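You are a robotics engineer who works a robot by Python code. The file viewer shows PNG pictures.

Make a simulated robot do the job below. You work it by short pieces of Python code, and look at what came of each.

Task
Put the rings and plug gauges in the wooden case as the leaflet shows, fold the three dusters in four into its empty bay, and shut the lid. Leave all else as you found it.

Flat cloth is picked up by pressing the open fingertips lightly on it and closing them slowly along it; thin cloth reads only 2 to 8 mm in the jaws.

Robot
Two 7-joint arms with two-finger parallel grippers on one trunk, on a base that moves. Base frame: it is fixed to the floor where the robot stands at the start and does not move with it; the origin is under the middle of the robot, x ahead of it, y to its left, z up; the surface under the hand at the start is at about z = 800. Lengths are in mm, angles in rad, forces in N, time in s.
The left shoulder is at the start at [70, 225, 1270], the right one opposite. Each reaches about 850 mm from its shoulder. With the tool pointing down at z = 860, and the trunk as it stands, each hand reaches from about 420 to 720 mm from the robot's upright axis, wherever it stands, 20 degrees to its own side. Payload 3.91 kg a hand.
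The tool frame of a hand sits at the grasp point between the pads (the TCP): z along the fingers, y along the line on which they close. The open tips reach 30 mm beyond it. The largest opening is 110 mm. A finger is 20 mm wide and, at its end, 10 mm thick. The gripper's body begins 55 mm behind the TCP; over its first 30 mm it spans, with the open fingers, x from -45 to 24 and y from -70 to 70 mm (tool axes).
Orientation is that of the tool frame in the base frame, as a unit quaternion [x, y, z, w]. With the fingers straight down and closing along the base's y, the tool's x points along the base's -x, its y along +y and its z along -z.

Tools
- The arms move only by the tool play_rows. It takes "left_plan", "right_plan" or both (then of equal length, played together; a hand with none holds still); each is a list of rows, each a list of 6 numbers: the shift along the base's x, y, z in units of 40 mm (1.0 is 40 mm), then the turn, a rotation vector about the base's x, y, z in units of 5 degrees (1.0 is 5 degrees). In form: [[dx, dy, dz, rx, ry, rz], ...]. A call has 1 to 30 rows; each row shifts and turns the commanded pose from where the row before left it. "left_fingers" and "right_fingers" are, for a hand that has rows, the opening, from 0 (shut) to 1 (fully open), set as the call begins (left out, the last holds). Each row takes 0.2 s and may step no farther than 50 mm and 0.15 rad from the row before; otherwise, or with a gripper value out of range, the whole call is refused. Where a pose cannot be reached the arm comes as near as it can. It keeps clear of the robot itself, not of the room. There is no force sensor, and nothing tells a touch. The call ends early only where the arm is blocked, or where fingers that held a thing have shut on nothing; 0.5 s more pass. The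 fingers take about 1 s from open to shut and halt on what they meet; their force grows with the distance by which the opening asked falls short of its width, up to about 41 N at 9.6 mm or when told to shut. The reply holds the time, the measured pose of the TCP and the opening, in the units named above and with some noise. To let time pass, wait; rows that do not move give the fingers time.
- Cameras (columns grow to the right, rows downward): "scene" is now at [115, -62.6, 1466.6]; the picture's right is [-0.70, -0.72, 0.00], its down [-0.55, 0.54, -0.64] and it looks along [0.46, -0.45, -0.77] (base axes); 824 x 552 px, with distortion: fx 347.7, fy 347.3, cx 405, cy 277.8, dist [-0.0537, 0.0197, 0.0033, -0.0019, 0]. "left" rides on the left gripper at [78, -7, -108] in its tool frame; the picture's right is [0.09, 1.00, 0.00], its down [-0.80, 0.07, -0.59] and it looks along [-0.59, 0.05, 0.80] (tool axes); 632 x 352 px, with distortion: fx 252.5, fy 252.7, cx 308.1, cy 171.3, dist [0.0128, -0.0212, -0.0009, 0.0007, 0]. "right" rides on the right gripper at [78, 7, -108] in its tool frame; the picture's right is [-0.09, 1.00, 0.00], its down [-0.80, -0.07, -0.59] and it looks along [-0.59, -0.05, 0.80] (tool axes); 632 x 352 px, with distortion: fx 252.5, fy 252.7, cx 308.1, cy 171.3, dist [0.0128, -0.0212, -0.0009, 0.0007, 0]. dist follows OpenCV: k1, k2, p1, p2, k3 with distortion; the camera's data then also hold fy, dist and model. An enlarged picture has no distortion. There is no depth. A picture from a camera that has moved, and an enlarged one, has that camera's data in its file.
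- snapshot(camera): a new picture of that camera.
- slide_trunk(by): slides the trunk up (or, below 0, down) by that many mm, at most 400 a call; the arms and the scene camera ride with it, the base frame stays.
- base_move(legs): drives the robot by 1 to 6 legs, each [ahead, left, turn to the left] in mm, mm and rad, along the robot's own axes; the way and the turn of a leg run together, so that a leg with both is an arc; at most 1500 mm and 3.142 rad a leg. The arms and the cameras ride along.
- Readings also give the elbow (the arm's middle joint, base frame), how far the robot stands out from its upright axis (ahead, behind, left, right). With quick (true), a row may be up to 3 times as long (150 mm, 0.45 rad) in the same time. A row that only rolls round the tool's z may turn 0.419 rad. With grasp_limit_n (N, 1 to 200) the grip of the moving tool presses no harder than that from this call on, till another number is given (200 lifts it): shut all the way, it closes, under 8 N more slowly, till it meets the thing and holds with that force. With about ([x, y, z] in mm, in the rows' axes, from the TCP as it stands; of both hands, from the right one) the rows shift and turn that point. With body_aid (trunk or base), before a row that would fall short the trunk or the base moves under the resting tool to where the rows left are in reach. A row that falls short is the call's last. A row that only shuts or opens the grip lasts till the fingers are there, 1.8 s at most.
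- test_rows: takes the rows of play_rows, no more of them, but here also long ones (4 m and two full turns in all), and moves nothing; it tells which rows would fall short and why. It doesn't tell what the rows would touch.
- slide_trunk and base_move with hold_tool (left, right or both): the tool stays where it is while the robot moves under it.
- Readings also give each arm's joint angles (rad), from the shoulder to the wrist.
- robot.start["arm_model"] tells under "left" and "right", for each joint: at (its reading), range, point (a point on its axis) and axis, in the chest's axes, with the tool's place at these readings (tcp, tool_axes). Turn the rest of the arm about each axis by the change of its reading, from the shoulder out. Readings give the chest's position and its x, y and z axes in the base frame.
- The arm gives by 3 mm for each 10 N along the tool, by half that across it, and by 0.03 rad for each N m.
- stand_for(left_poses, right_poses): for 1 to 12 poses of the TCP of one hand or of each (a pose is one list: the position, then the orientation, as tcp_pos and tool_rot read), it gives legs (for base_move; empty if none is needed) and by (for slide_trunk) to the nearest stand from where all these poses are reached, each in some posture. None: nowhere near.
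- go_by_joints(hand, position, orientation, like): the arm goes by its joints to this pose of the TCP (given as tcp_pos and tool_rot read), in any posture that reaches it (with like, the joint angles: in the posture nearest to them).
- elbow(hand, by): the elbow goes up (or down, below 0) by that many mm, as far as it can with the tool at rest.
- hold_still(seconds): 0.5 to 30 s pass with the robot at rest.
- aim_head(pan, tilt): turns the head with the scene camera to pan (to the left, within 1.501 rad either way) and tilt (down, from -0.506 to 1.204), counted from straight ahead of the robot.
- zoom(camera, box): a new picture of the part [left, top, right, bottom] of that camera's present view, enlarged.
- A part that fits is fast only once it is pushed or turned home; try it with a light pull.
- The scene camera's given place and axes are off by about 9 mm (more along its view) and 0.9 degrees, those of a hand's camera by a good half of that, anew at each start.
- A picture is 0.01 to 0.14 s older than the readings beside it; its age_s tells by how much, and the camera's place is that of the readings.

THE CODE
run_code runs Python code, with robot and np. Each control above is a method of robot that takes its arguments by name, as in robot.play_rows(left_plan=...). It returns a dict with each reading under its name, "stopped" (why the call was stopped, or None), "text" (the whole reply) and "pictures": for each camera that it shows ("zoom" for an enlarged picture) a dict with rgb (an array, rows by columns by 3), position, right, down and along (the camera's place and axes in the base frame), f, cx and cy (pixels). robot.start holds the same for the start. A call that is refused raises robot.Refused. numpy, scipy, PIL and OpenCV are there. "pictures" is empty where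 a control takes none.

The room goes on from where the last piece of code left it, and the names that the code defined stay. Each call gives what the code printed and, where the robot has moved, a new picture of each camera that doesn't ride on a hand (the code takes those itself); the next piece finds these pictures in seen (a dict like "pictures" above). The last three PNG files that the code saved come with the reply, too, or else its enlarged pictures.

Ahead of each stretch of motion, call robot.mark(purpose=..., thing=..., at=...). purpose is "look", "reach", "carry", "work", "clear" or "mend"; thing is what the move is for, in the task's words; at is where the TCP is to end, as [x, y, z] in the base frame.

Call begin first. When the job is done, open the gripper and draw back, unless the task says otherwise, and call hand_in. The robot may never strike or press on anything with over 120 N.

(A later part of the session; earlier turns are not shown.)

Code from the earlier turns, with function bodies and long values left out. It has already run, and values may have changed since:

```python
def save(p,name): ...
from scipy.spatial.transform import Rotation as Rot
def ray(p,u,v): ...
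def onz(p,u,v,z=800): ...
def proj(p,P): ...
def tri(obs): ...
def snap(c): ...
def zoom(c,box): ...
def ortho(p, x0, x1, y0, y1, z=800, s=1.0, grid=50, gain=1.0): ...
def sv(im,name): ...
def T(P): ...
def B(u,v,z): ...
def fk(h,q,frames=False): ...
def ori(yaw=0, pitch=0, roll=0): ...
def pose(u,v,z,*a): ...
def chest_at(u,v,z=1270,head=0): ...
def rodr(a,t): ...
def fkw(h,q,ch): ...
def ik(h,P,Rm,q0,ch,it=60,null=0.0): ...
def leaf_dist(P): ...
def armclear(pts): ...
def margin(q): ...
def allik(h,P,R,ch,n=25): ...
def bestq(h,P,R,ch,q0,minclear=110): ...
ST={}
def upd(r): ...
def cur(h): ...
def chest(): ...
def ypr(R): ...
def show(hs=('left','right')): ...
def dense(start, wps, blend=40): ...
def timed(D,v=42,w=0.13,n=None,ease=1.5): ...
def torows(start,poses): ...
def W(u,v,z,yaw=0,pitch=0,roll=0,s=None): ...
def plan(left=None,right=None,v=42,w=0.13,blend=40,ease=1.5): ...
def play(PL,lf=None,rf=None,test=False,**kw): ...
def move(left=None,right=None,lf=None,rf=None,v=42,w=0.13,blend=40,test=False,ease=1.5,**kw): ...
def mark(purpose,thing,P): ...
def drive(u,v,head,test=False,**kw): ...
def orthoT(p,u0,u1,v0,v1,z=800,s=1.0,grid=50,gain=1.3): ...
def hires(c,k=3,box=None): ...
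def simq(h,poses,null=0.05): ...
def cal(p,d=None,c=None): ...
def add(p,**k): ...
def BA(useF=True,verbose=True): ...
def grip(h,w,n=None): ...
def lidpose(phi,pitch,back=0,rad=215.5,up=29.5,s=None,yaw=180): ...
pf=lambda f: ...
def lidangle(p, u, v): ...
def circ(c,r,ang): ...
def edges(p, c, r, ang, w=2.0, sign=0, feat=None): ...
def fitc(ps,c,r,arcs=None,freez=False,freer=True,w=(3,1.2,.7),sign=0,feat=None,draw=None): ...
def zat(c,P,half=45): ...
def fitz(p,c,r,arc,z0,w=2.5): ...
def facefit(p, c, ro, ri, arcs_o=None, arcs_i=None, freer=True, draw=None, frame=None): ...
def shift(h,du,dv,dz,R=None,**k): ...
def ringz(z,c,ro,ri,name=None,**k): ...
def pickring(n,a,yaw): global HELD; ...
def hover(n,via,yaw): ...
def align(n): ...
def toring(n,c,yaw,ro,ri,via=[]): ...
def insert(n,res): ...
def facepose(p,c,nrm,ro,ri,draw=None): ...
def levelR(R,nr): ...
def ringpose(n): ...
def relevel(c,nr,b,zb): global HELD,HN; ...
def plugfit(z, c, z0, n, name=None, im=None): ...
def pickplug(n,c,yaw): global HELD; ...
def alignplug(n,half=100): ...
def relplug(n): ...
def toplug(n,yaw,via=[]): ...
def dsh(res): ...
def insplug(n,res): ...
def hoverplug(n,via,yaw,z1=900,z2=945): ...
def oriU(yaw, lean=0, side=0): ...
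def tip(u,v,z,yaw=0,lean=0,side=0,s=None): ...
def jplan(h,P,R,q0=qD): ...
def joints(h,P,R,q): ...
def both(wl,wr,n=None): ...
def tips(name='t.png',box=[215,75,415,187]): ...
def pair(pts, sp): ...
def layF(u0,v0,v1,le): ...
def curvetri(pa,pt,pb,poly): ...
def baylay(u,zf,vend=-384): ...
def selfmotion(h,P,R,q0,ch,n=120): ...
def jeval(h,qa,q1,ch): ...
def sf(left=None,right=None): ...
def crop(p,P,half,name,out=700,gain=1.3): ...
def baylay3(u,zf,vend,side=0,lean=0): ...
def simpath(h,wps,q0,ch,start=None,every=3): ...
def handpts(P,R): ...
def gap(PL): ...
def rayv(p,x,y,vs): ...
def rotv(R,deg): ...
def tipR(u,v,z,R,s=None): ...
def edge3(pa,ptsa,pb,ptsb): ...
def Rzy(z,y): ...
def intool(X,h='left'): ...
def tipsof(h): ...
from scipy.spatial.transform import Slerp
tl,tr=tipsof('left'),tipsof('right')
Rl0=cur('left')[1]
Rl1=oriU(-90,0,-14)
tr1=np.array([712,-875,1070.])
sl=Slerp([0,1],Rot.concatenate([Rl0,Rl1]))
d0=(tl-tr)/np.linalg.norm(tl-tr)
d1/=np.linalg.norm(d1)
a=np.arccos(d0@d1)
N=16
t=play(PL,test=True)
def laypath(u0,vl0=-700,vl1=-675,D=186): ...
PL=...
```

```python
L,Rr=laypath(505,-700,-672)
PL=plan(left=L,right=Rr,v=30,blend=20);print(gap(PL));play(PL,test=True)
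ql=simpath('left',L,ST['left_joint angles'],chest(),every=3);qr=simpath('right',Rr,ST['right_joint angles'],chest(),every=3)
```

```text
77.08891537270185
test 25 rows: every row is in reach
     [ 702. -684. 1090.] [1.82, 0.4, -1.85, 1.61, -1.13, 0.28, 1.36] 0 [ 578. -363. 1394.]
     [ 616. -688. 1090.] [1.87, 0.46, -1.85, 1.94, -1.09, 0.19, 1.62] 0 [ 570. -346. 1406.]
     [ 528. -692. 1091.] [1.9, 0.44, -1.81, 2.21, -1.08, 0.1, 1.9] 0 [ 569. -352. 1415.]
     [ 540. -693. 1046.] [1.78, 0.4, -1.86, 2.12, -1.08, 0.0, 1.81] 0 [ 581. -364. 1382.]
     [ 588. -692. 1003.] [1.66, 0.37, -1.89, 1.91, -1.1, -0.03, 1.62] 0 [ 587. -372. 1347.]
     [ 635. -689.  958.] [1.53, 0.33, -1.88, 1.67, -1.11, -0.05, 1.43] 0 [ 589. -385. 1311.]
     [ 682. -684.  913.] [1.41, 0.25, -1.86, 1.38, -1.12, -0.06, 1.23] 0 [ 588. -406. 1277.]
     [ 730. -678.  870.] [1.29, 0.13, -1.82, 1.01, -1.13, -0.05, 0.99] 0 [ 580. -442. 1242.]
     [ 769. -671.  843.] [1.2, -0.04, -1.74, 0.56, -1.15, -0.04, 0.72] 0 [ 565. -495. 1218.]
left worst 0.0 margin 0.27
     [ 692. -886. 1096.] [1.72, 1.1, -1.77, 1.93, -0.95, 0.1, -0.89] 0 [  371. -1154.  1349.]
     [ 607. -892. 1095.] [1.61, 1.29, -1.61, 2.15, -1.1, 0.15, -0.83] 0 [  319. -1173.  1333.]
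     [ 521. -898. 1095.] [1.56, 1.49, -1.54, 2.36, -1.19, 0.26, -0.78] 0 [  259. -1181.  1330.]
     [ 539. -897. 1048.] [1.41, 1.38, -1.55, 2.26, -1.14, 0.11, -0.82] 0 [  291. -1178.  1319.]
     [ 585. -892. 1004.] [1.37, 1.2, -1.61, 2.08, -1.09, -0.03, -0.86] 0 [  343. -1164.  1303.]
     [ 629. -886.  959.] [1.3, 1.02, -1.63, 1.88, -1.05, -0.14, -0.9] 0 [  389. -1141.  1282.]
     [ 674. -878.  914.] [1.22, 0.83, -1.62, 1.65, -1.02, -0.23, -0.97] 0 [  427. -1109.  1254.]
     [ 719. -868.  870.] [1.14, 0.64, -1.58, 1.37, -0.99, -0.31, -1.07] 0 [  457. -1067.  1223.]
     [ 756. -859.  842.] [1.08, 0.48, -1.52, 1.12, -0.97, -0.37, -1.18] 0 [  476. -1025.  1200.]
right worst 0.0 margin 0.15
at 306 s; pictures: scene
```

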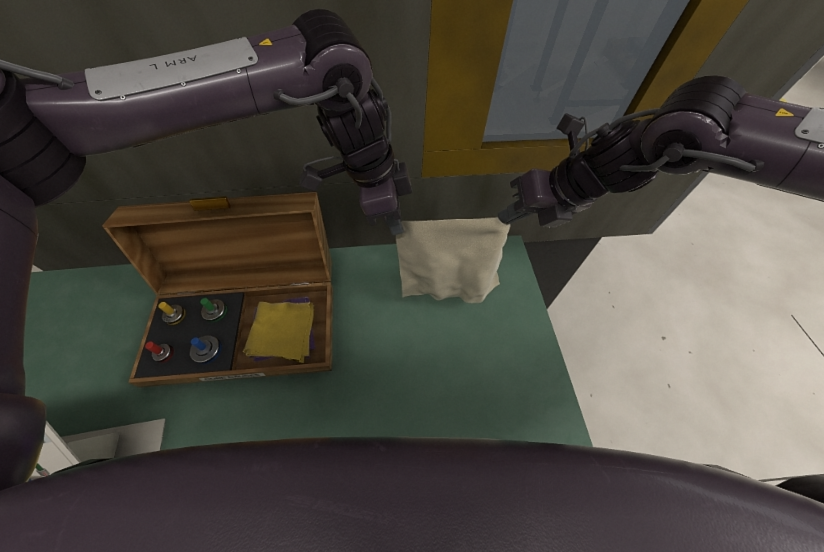

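```python
L,Rr=laypath(510,-700,-672)
L=L[:-2]+[tip(510+243,-676,825,-90,0,-3,s=18)];Rr=Rr[:-2]+[tip(510+238,-862,826,180,12,3,s=18)]
PL=plan(left=L,right=Rr,v=32,blend=20);print(gap(PL));t=play(PL,test=True)
if 'every row' in t:
    mark('work','beige duster (lay it flat on the table)',L[-1][0])
    r=play(PL);show()
    zs=zoom('scene',[360,235,600,395]);zs['cam']='scene';save(zs,'s.png')
    pl=hires('left',2);pr=hires('right',2)
    sv(np.clip(pl['rgb']*1.3,0,255).astype(np.uint8),'l.png');sv(np.clip(pr['rgb']*1.3,0,255).astype(np.uint8),'r.png')
```

```text
80.09330692690092
test 24 rows: every row is in reach
left uvz [ 752.5 -675.   855. ] ypr [-90.    3.3  -0.1] open 2.1 q [ 1.37  0.04 -2.07  0.91 -0.99  0.16  1.06] elbow [ 581. -469. 1261.]
right uvz [ 741.4 -863.6  854.3] ypr [179.6 -11.9  -3. ] open 1.8 q [ 1.44  0.45 -2.14  1.3  -0.76 -0.07 -0.78] elbow [  505. -1025.  1284.]
t 311.3 stopped None chest [ 204.4 -652.7 1329.5] head -6.2
at 311 s; pictures: scene, s.png, l.png, r.png
```

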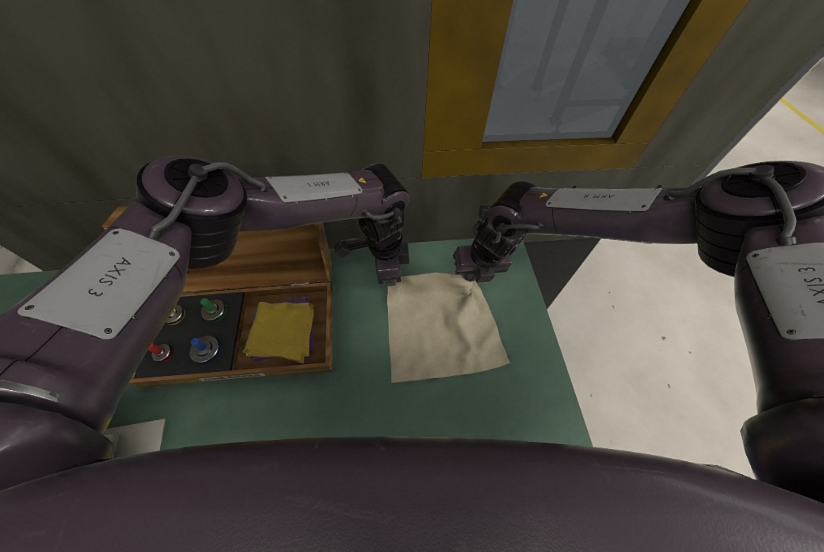

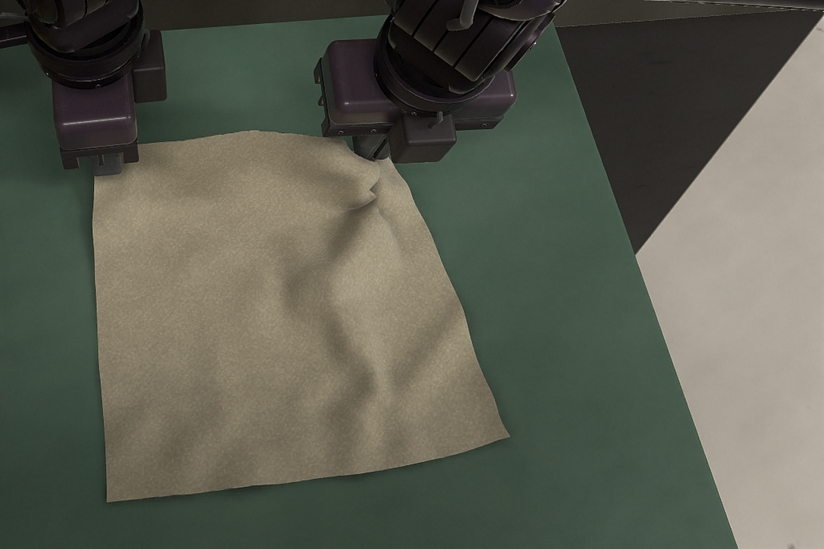

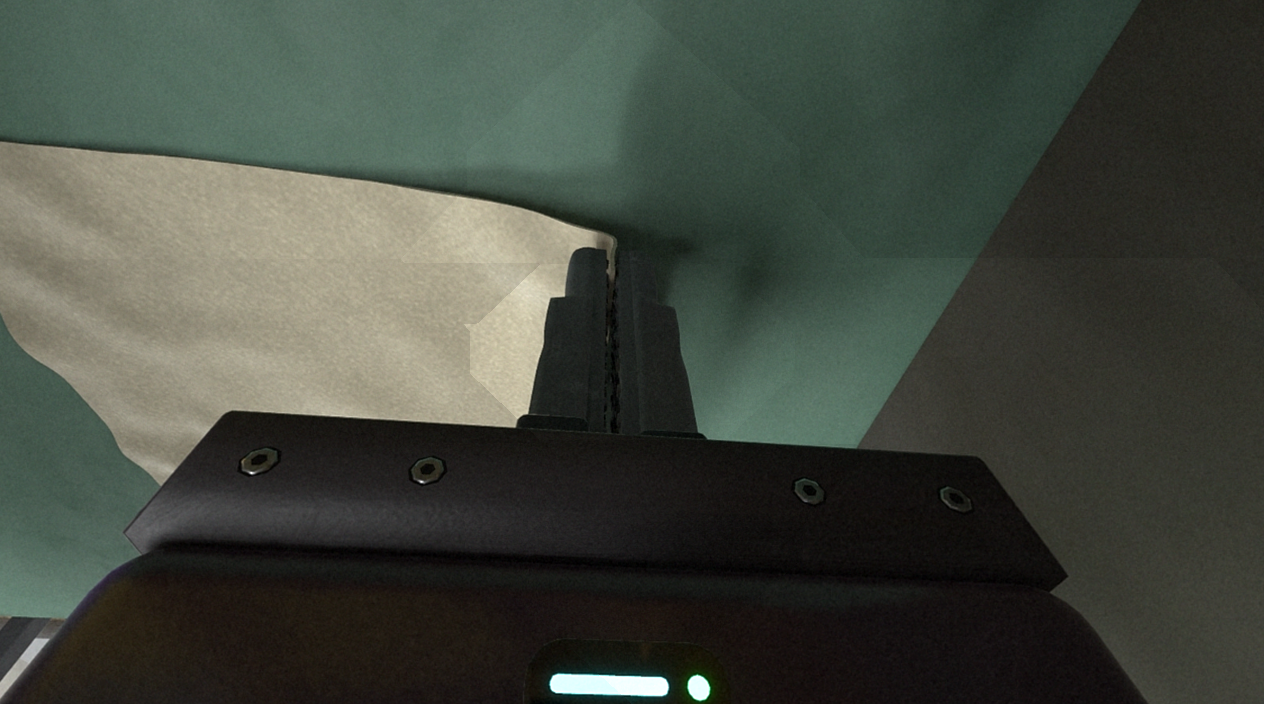

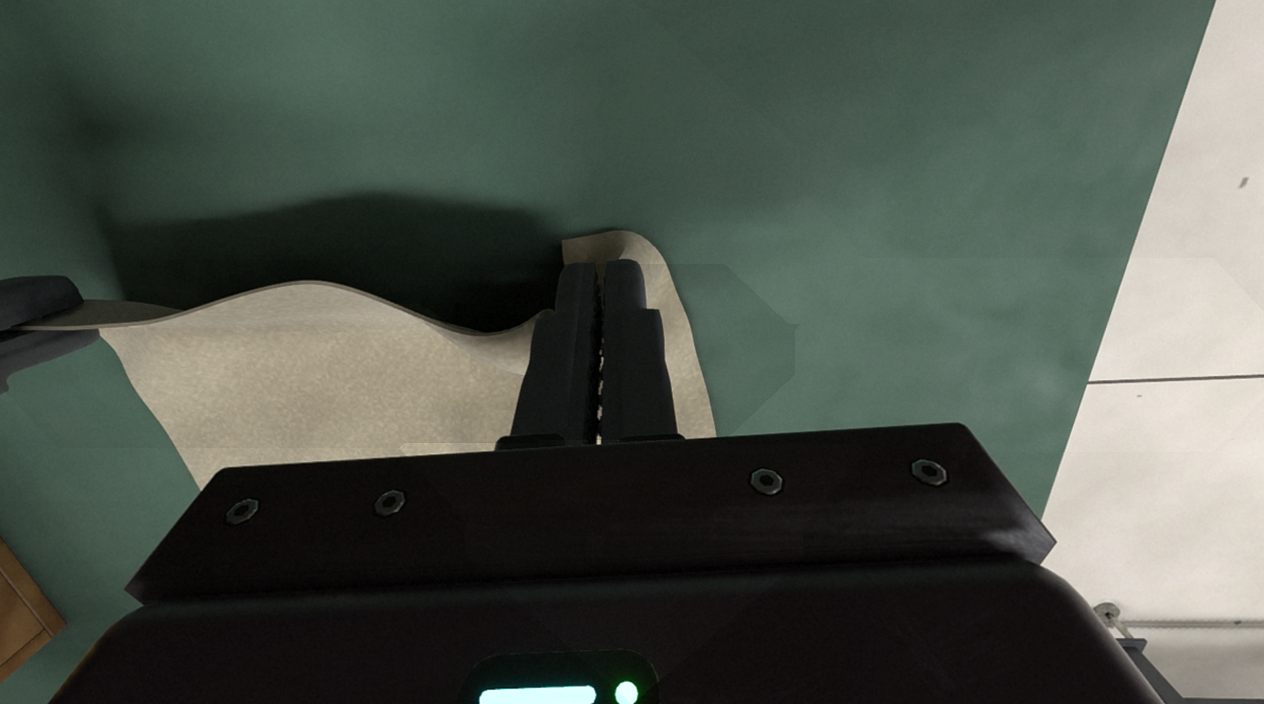

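```python
zs=zoom('scene',[440,260,510,310]);zs['cam']='scene';sv(np.clip(zs['rgb']*1.3,0,255).astype(np.uint8),'s.png')
zr=zoom('right',[235,100,385,185]);zr['cam']='right';sv(np.clip(zr['rgb']*1.6,0,255).astype(np.uint8),'r.png')
ps=hires('scene',3,[360,240,560,400])
sv(orthoT(cal(ps),480,820,-980,-620,802,2.2,20),'o.png')
for z in(802,810,820): print(T(onz(cal(pr),563,241,z)).round(),T(onz(cal(pr),625,231,z)).round(),T(onz(cal(pr),680,300,z)).round())
```

```text
[ 759. -847.  802.] [ 761. -869.  802.] [ 735. -887.  802.]
[ 761. -849.  810.] [ 763. -870.  810.] [ 738. -887.  810.]
[ 763. -851.  820.] [ 765. -870.  820.] [ 742. -886.  820.]
at 311 s; pictures: s.png, r.png, o.png
```

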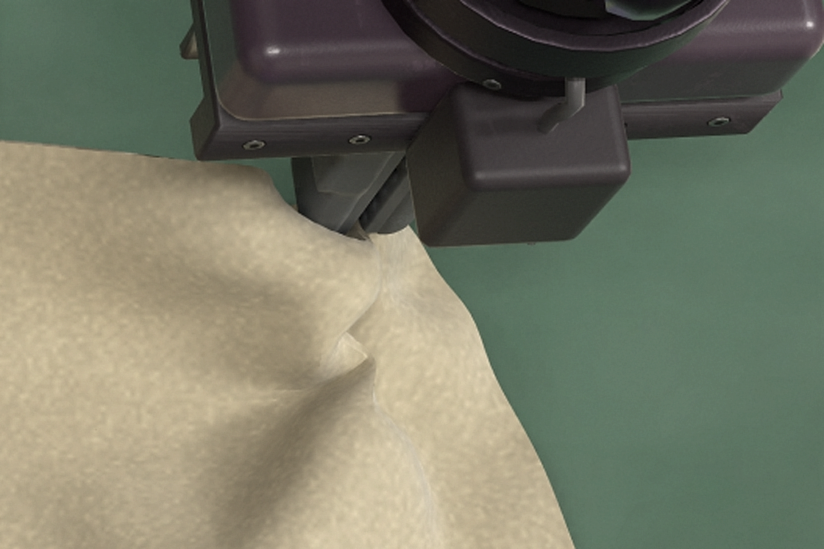

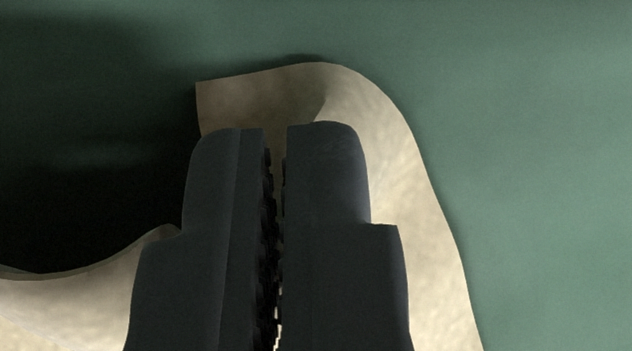

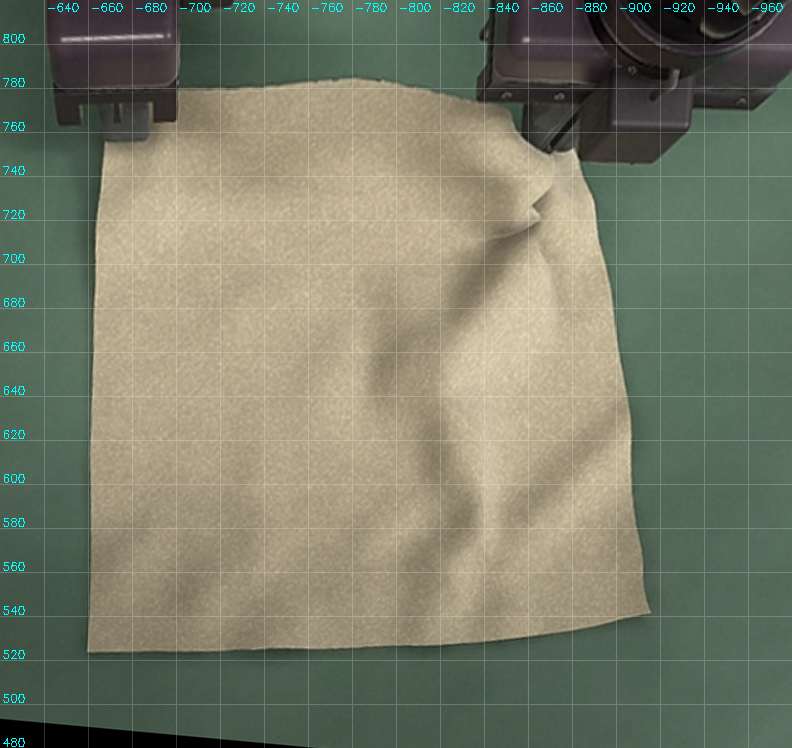

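```python
w=[tip(748,-876,842,180,8,-10,s=12)]
PL=plan(right=w);print(gap(PL));t=play(PL,test=True)
if 'every row' in t:
    mark('clear','beige duster (let its right corner drop flat)',w[-1][0])
    r=play(PL)
    zr0=zoom('right',[215,90,405,195])
    r=grip('right',38);show()
    ps=hires('scene',3,[360,240,560,400]);sv(orthoT(cal(ps),480,820,-980,-620,802,2.2,20),'o.png')
    zr=zoom('right',[215,90,405,195]);zr['cam']='right';sv(np.clip(np.hstack([zr0['rgb'],zr['rgb']])*1.6,0,255).astype(np.uint8),'r.png')
```

```text
68.58375635136309
test 4 rows: every row is in reach
left uvz [ 752.8 -674.4  855.1] ypr [-89.9   3.3  -0.1] open 2.1 q [ 1.37  0.04 -2.07  0.91 -0.99  0.16  1.06] elbow [ 581. -469. 1261.]
right uvz [ 745.1 -871.3  871.3] ypr [-179.8   -8.    10. ] open 37.8 q [ 1.48  0.29 -2.16  1.2  -1.   -0.09 -0.69] elbow [ 526. -982. 1293.]
t 314.0 stopped None chest [ 204.6 -652.2 1329.5] head -6.2
at 314 s; pictures: scene, o.png, r.png
```

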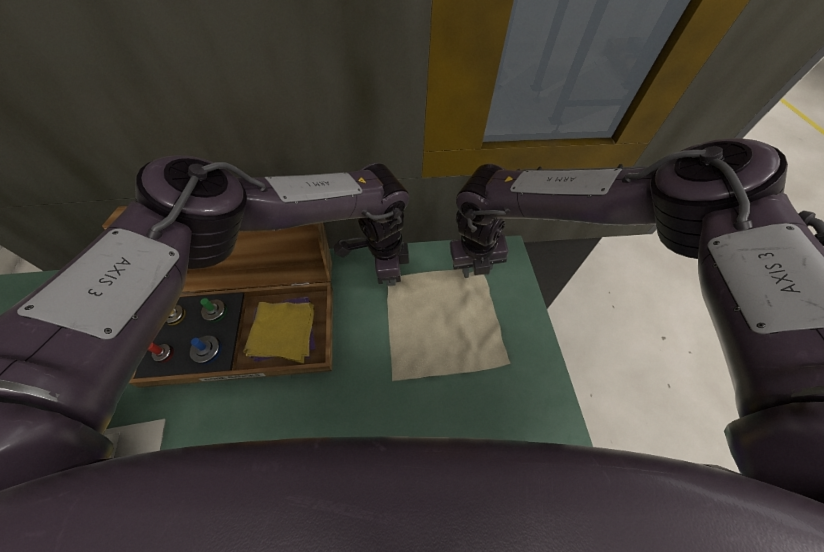

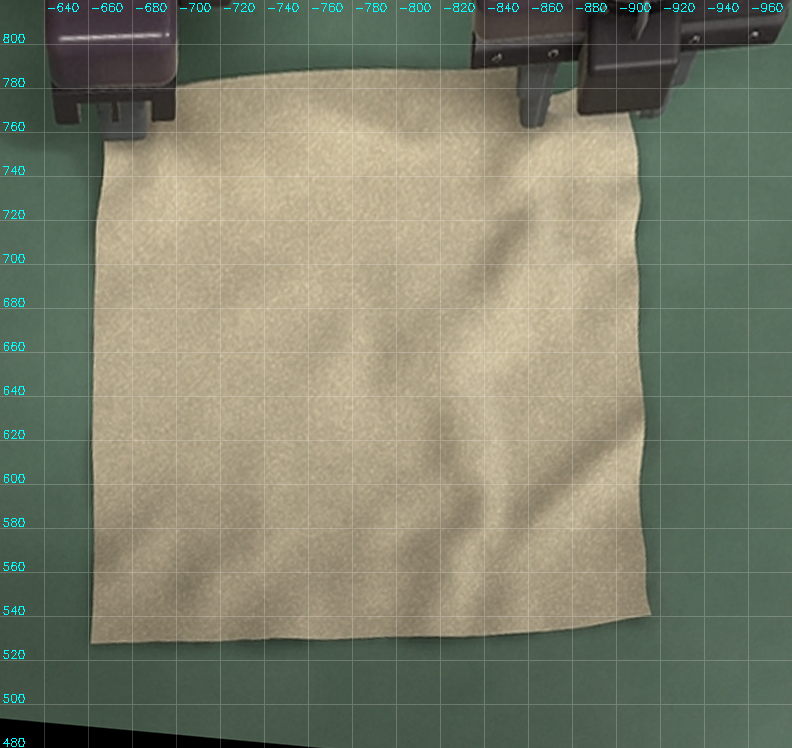

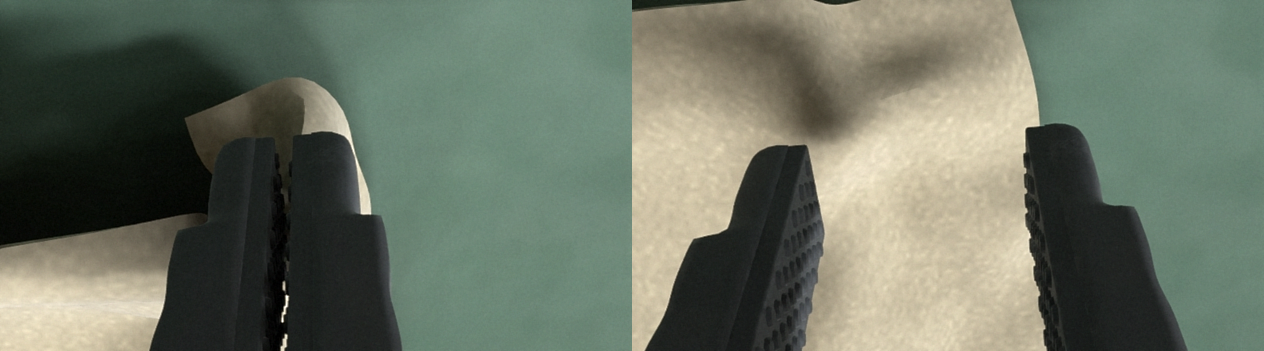

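```python
mark('clear','beige duster',tip(758,-676,865,-90)[0])
r=grip('left',40)
wl=[tip(760,-676,868,-90,s=22),tip(659,-683,850,-90)]
wr=[tip(715,-884,862,145,3,-3),tip(664,-892,850,90)]
PL=plan(left=wl,right=wr,v=32,w=0.145,blend=25);print(gap(PL));t=play(PL,test=True)
if 'every row' in t:
    mark('reach','beige duster (ends of its centre line)',wl[-1][0])
    r=play(PL,lf=40,rf=40);show()
    ps=hires('scene',3,[360,240,560,400]);o1=orthoT(cal(ps),480,820,-960,-620,802,1.9,20)
    pl=hires('left',2);pr=hires('right',2)
    sv(np.hstack([o1,orthoT(cal(pl),480,820,-960,-620,802,1.9,20),orthoT(cal(pr),480,820,-960,-620,802,1.9,20)]),'o.png')
    sv(np.clip(np.vstack([pl['rgb'],pr['rgb']])*1.3,0,255).astype(np.uint8),'l.png')
```

```text
67.99616904428765
test 13 rows: every row is in reach
left uvz [ 659.3 -683.1  879.8] ypr [-89.9  -0.2  -0.1] open 39.9 q [ 1.43  0.15 -2.01  1.36 -1.09 -0.05  1.34] elbow [ 587. -439. 1279.]
right uvz [ 663.4 -892.1  879.9] ypr [89.7  0.2  0.1] open 40.9 q [ 1.3   0.65 -1.78  1.47 -1.17 -0.18  0.7 ] elbow [  466. -1071.  1258.]
t 318.7 stopped None chest [ 203.8 -652.8 1329.8] head -6.2
at 319 s; pictures: scene, o.png, l.png
```

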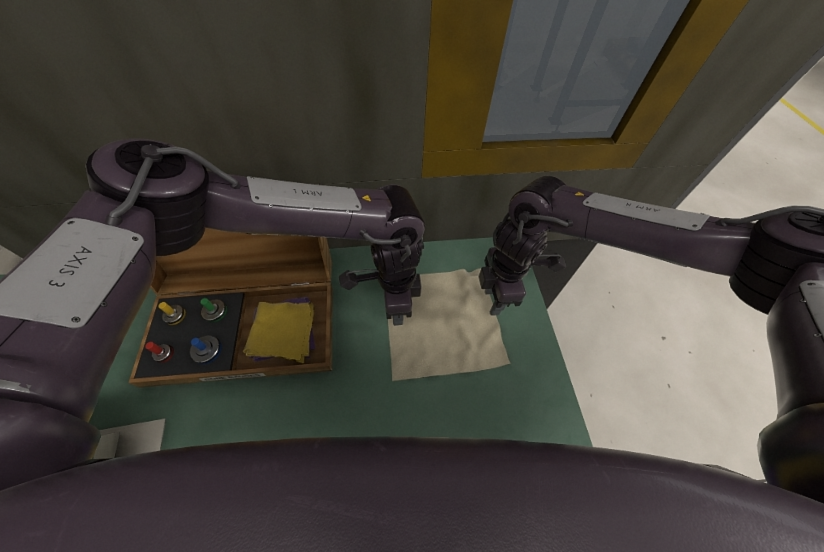

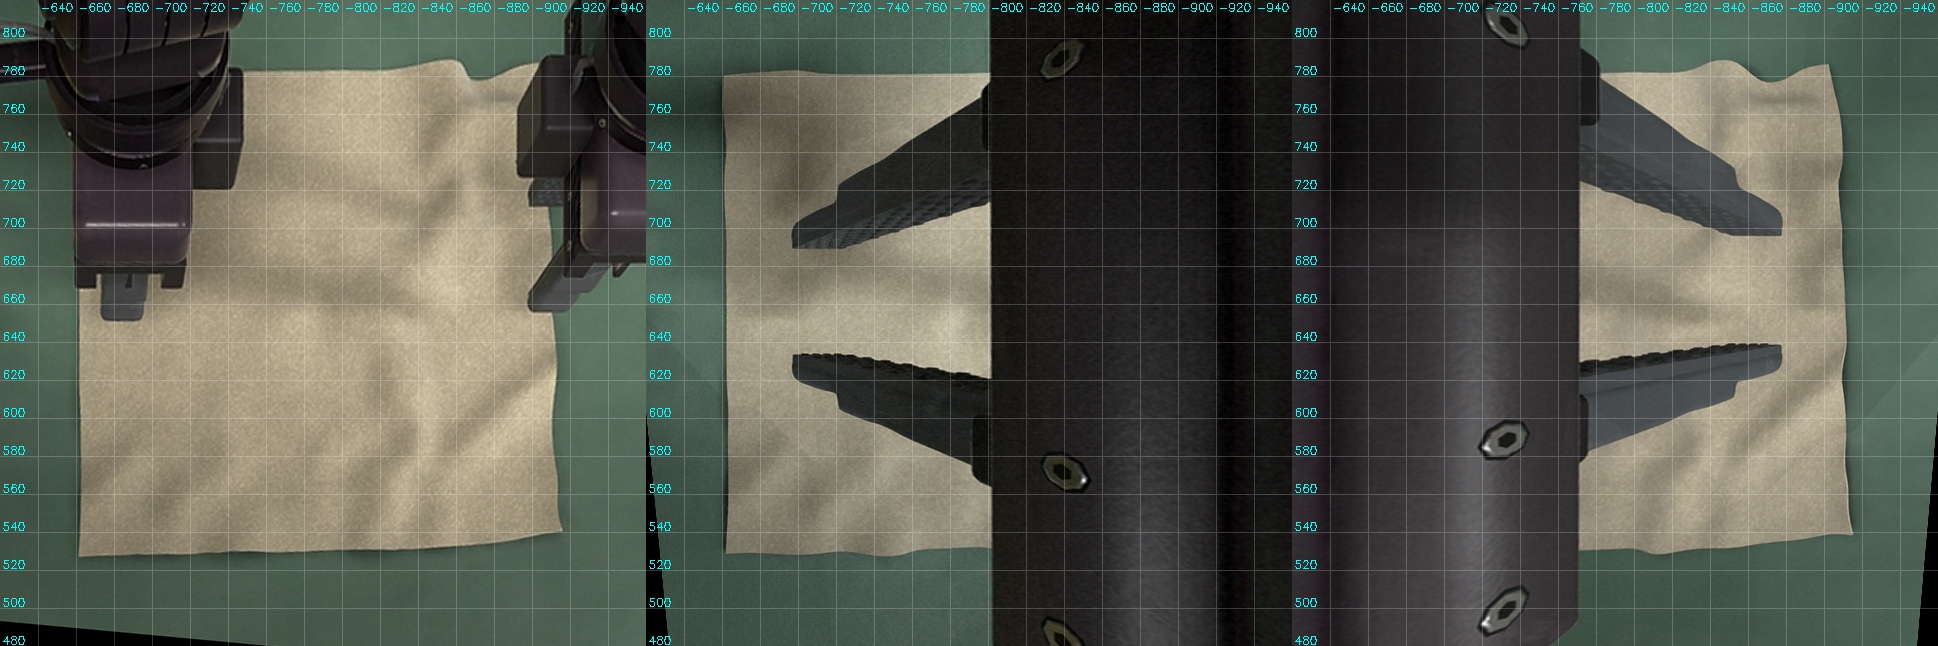

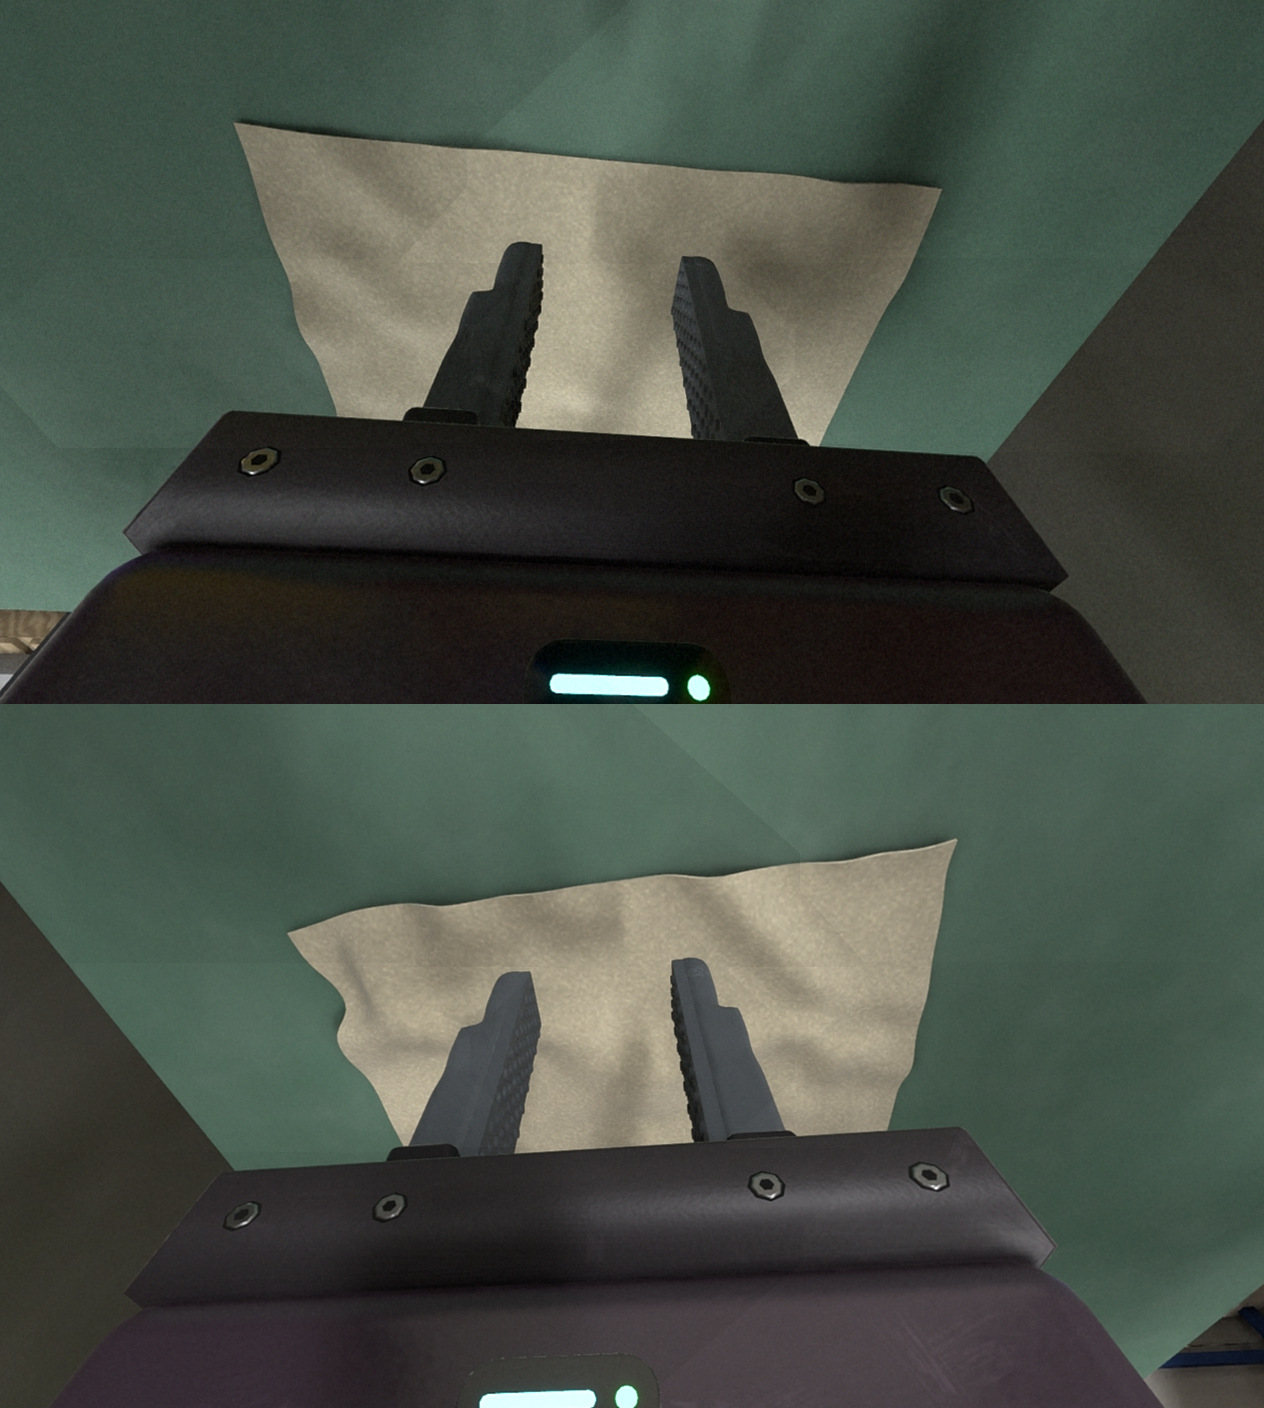

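```python
wl=[tip(655.5,-682,812,-90,s=20),tip(655.5,-682,799.3,-90,s=7)]
wr=[tip(662,-888,812,90,s=20),tip(662,-888,799.3,90,s=7)]
PL=plan(left=wl,right=wr,blend=4);t=play(PL,test=True)
if 'every row' in t:
    mark('reach','beige duster (ends of its centre line)',wl[-1][0])
    r=play(PL);show()
    r=both(0,0,7);show();tips()
```

```text
test 6 rows: every row is in reach
left uvz [ 655.2 -681.9  831.5] ypr [-89.9   0.1   0.2] open 39.9 q [ 1.35  0.1  -2.08  1.26 -1.   -0.07  1.3 ] elbow [ 580. -451. 1253.]
right uvz [ 662.7 -887.1  831.2] ypr [90.3 -0.1  0.1] open 30.1 q [ 1.21  0.58 -1.81  1.34 -1.08 -0.2   0.64] elbow [  471. -1054.  1233.]
t 320.8 stopped None chest [ 202.5 -652.2 1329.4] head -6.2
left uvz [ 655.5 -681.8  831.5] ypr [-89.9   0.2   0. ] open 2.4 q [ 1.34  0.1  -2.08  1.25 -1.   -0.06  1.3 ] elbow [ 580. -451. 1253.]
right uvz [ 662.4 -887.4  831.3] ypr [90.2  0.1 -0.2] open 2.4 q [ 1.22  0.58 -1.83  1.35 -1.06 -0.19  0.65] elbow [  472. -1054.  1236.]
t 324.6 stopped None chest [ 202.5 -652.3 1330.1] head -6.2
at 325 s; pictures: scene, t.png
```

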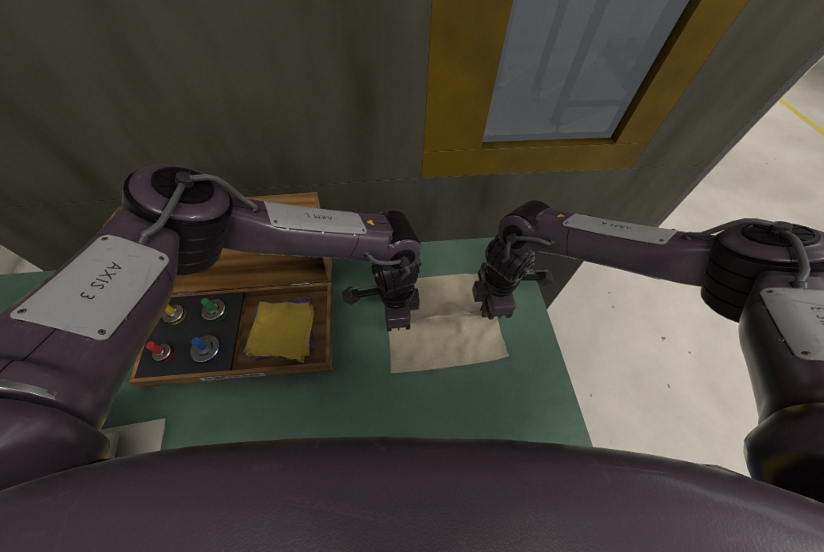

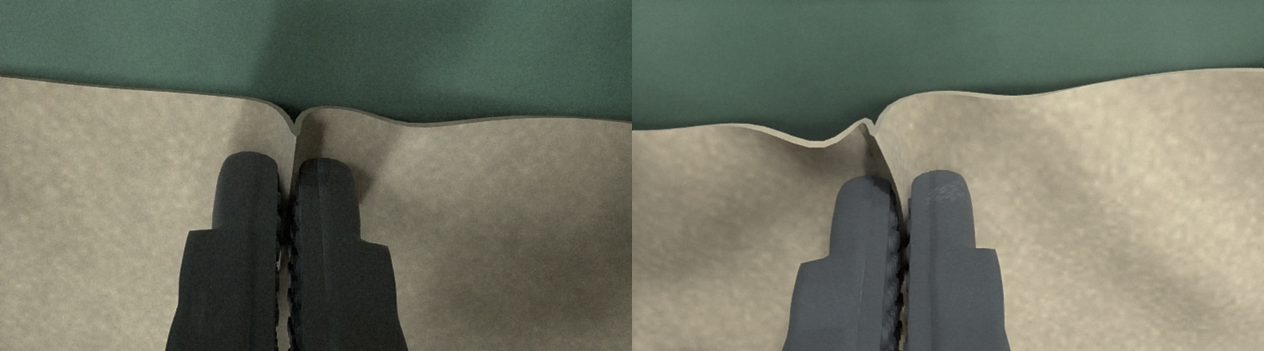

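```python
wl=[tip(652,-681,835,-90,s=14),tip(630,-680,895,-90,s=22),tip(603,-679,930,-90,s=22)]
wr=[tip(657,-887.5,835,90,s=14),tip(632,-887,895,90,s=22),tip(603,-887,930,90,s=22)]
PL=plan(left=wl,right=wr,blend=20);t=play(PL,test=True)
if 'every row' in t:
    mark('work','beige duster (first fold)',wl[-1][0])
    r=play(PL,lf=0,rf=0,grasp_limit_n=10);show()
    pl=hires('left',2);pr=hires('right',2)
    sv(np.clip(np.vstack([pl['rgb'],pr['rgb']])*1.3,0,255).astype(np.uint8),'l.png')
    zs=zoom('scene',[360,260,560,393]);zs['cam']='scene';save(zs,'s.png')
```

```text
test 9 rows: every row is in reach
left uvz [ 603.4 -680.1  958.3] ypr [-90.2  -0.1  -0.1] open 2.4 q [ 1.57  0.24 -1.92  1.73 -1.23 -0.06  1.57] elbow [ 590. -410. 1322.]
right uvz [ 602.7 -887.7  958.4] ypr [90.1 -0.3  0.5] open 2.4 q [ 1.5   0.81 -1.83  1.87 -1.29 -0.14  0.95] elbow [  441. -1108.  1308.]
t 326.9 stopped None chest [ 203.4 -652.8 1329.9] head -6.2
at 328 s; pictures: scene, l.png, s.png
```

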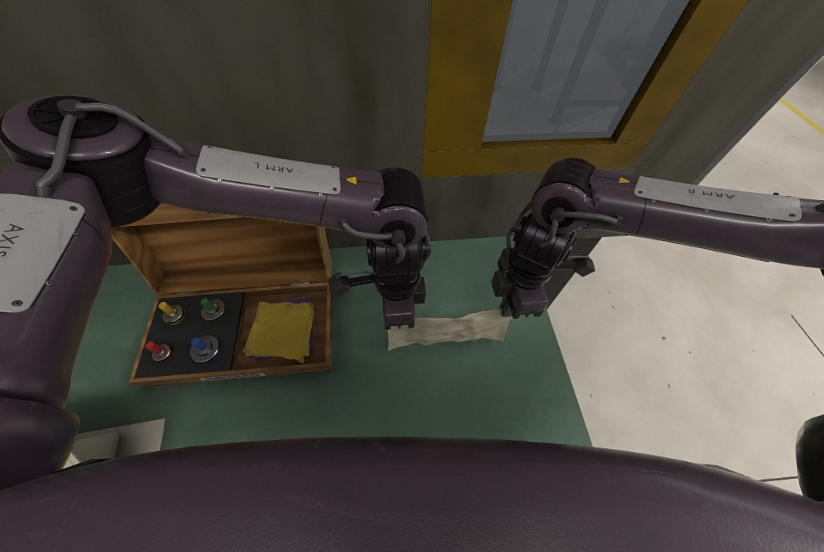

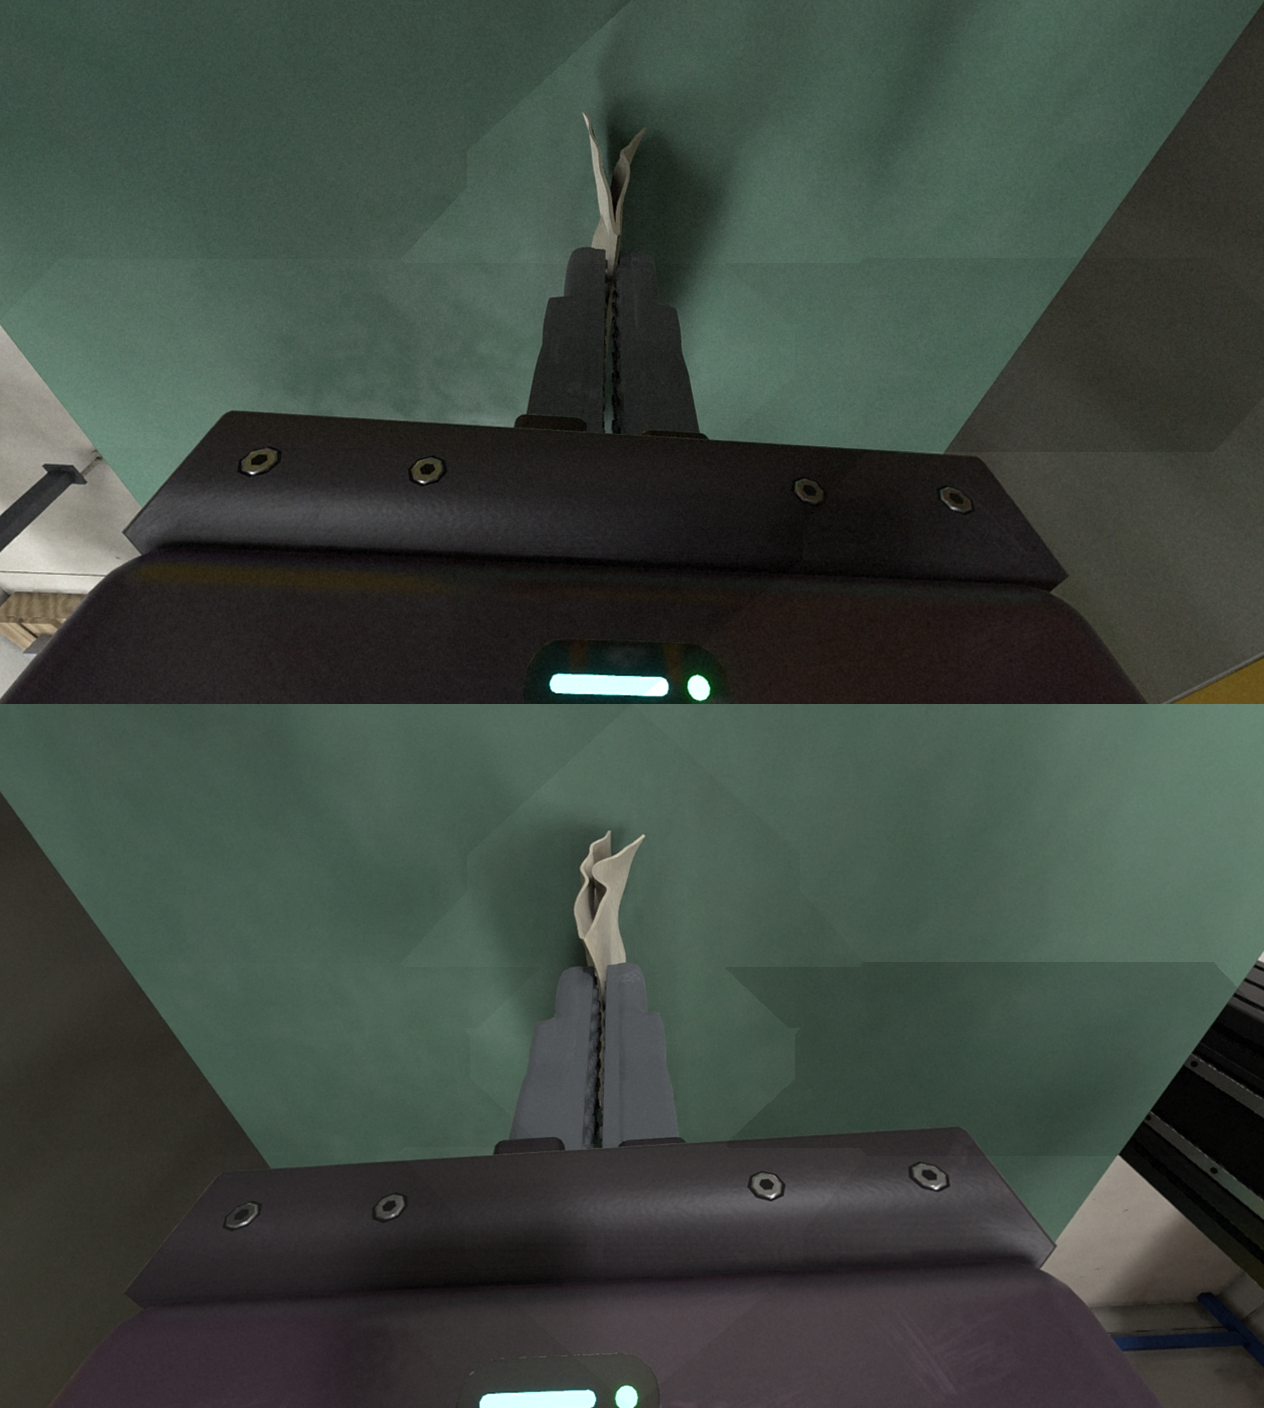

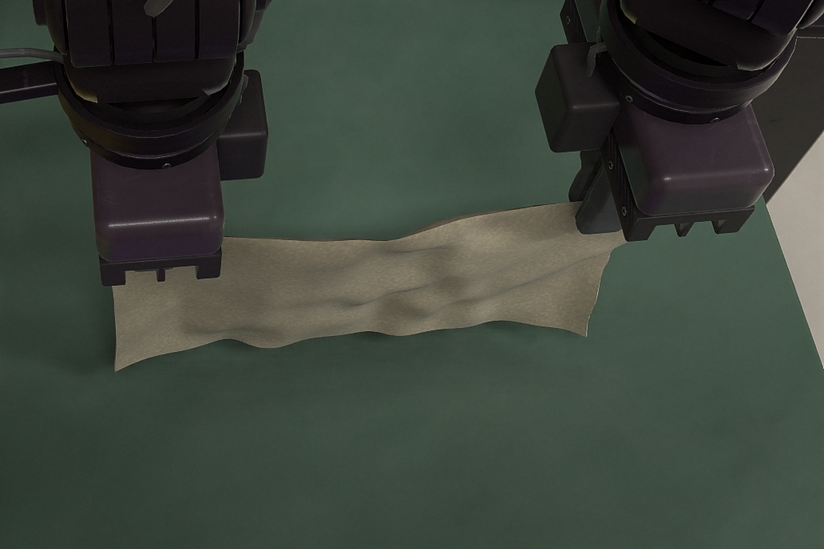

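```python
pts=[(18,926,-8),(45,908,-10),(84,872,-6),(124,833,0),(147,811,0)]
wl=[tip(603+d,-679,z,-90,l) for d,z,l in pts];wr=[tip(603+d,-887,z,90,l) for d,z,l in pts]
PL=plan(left=wl,right=wr,v=21,blend=12);t=play(PL,test=True)
if 'every row' in t:
    mark('work','beige duster (first fold)',wl[-1][0])
    r=play(PL);show()
    pl=hires('left',2);pr=hires('right',2)
    sv(np.clip(np.vstack([pl['rgb'],pr['rgb']])*1.3,0,255).astype(np.uint8),'l.png')
    zs=zoom('scene',[360,240,560,373]);zs['cam']='scene';save(zs,'s.png')
```

```text
test 11 rows: every row is in reach
left uvz [ 750.1 -679.   841.3] ypr [-90.    0.1   0.1] open 2.4 q [ 1.34 -0.04 -2.11  0.8  -1.02  0.17  1.06] elbow [ 575. -493. 1251.]
right uvz [ 750.3 -886.2  841.2] ypr [89.8  0.  -0.3] open 2.4 q [ 1.35  0.3  -2.04  0.93 -1.    0.13  0.62] elbow [ 518. -983. 1257.]
t 330.8 stopped None chest [ 204.3 -652.6 1329.8] head -6.2
at 331 s; pictures: scene, l.png, s.png
```

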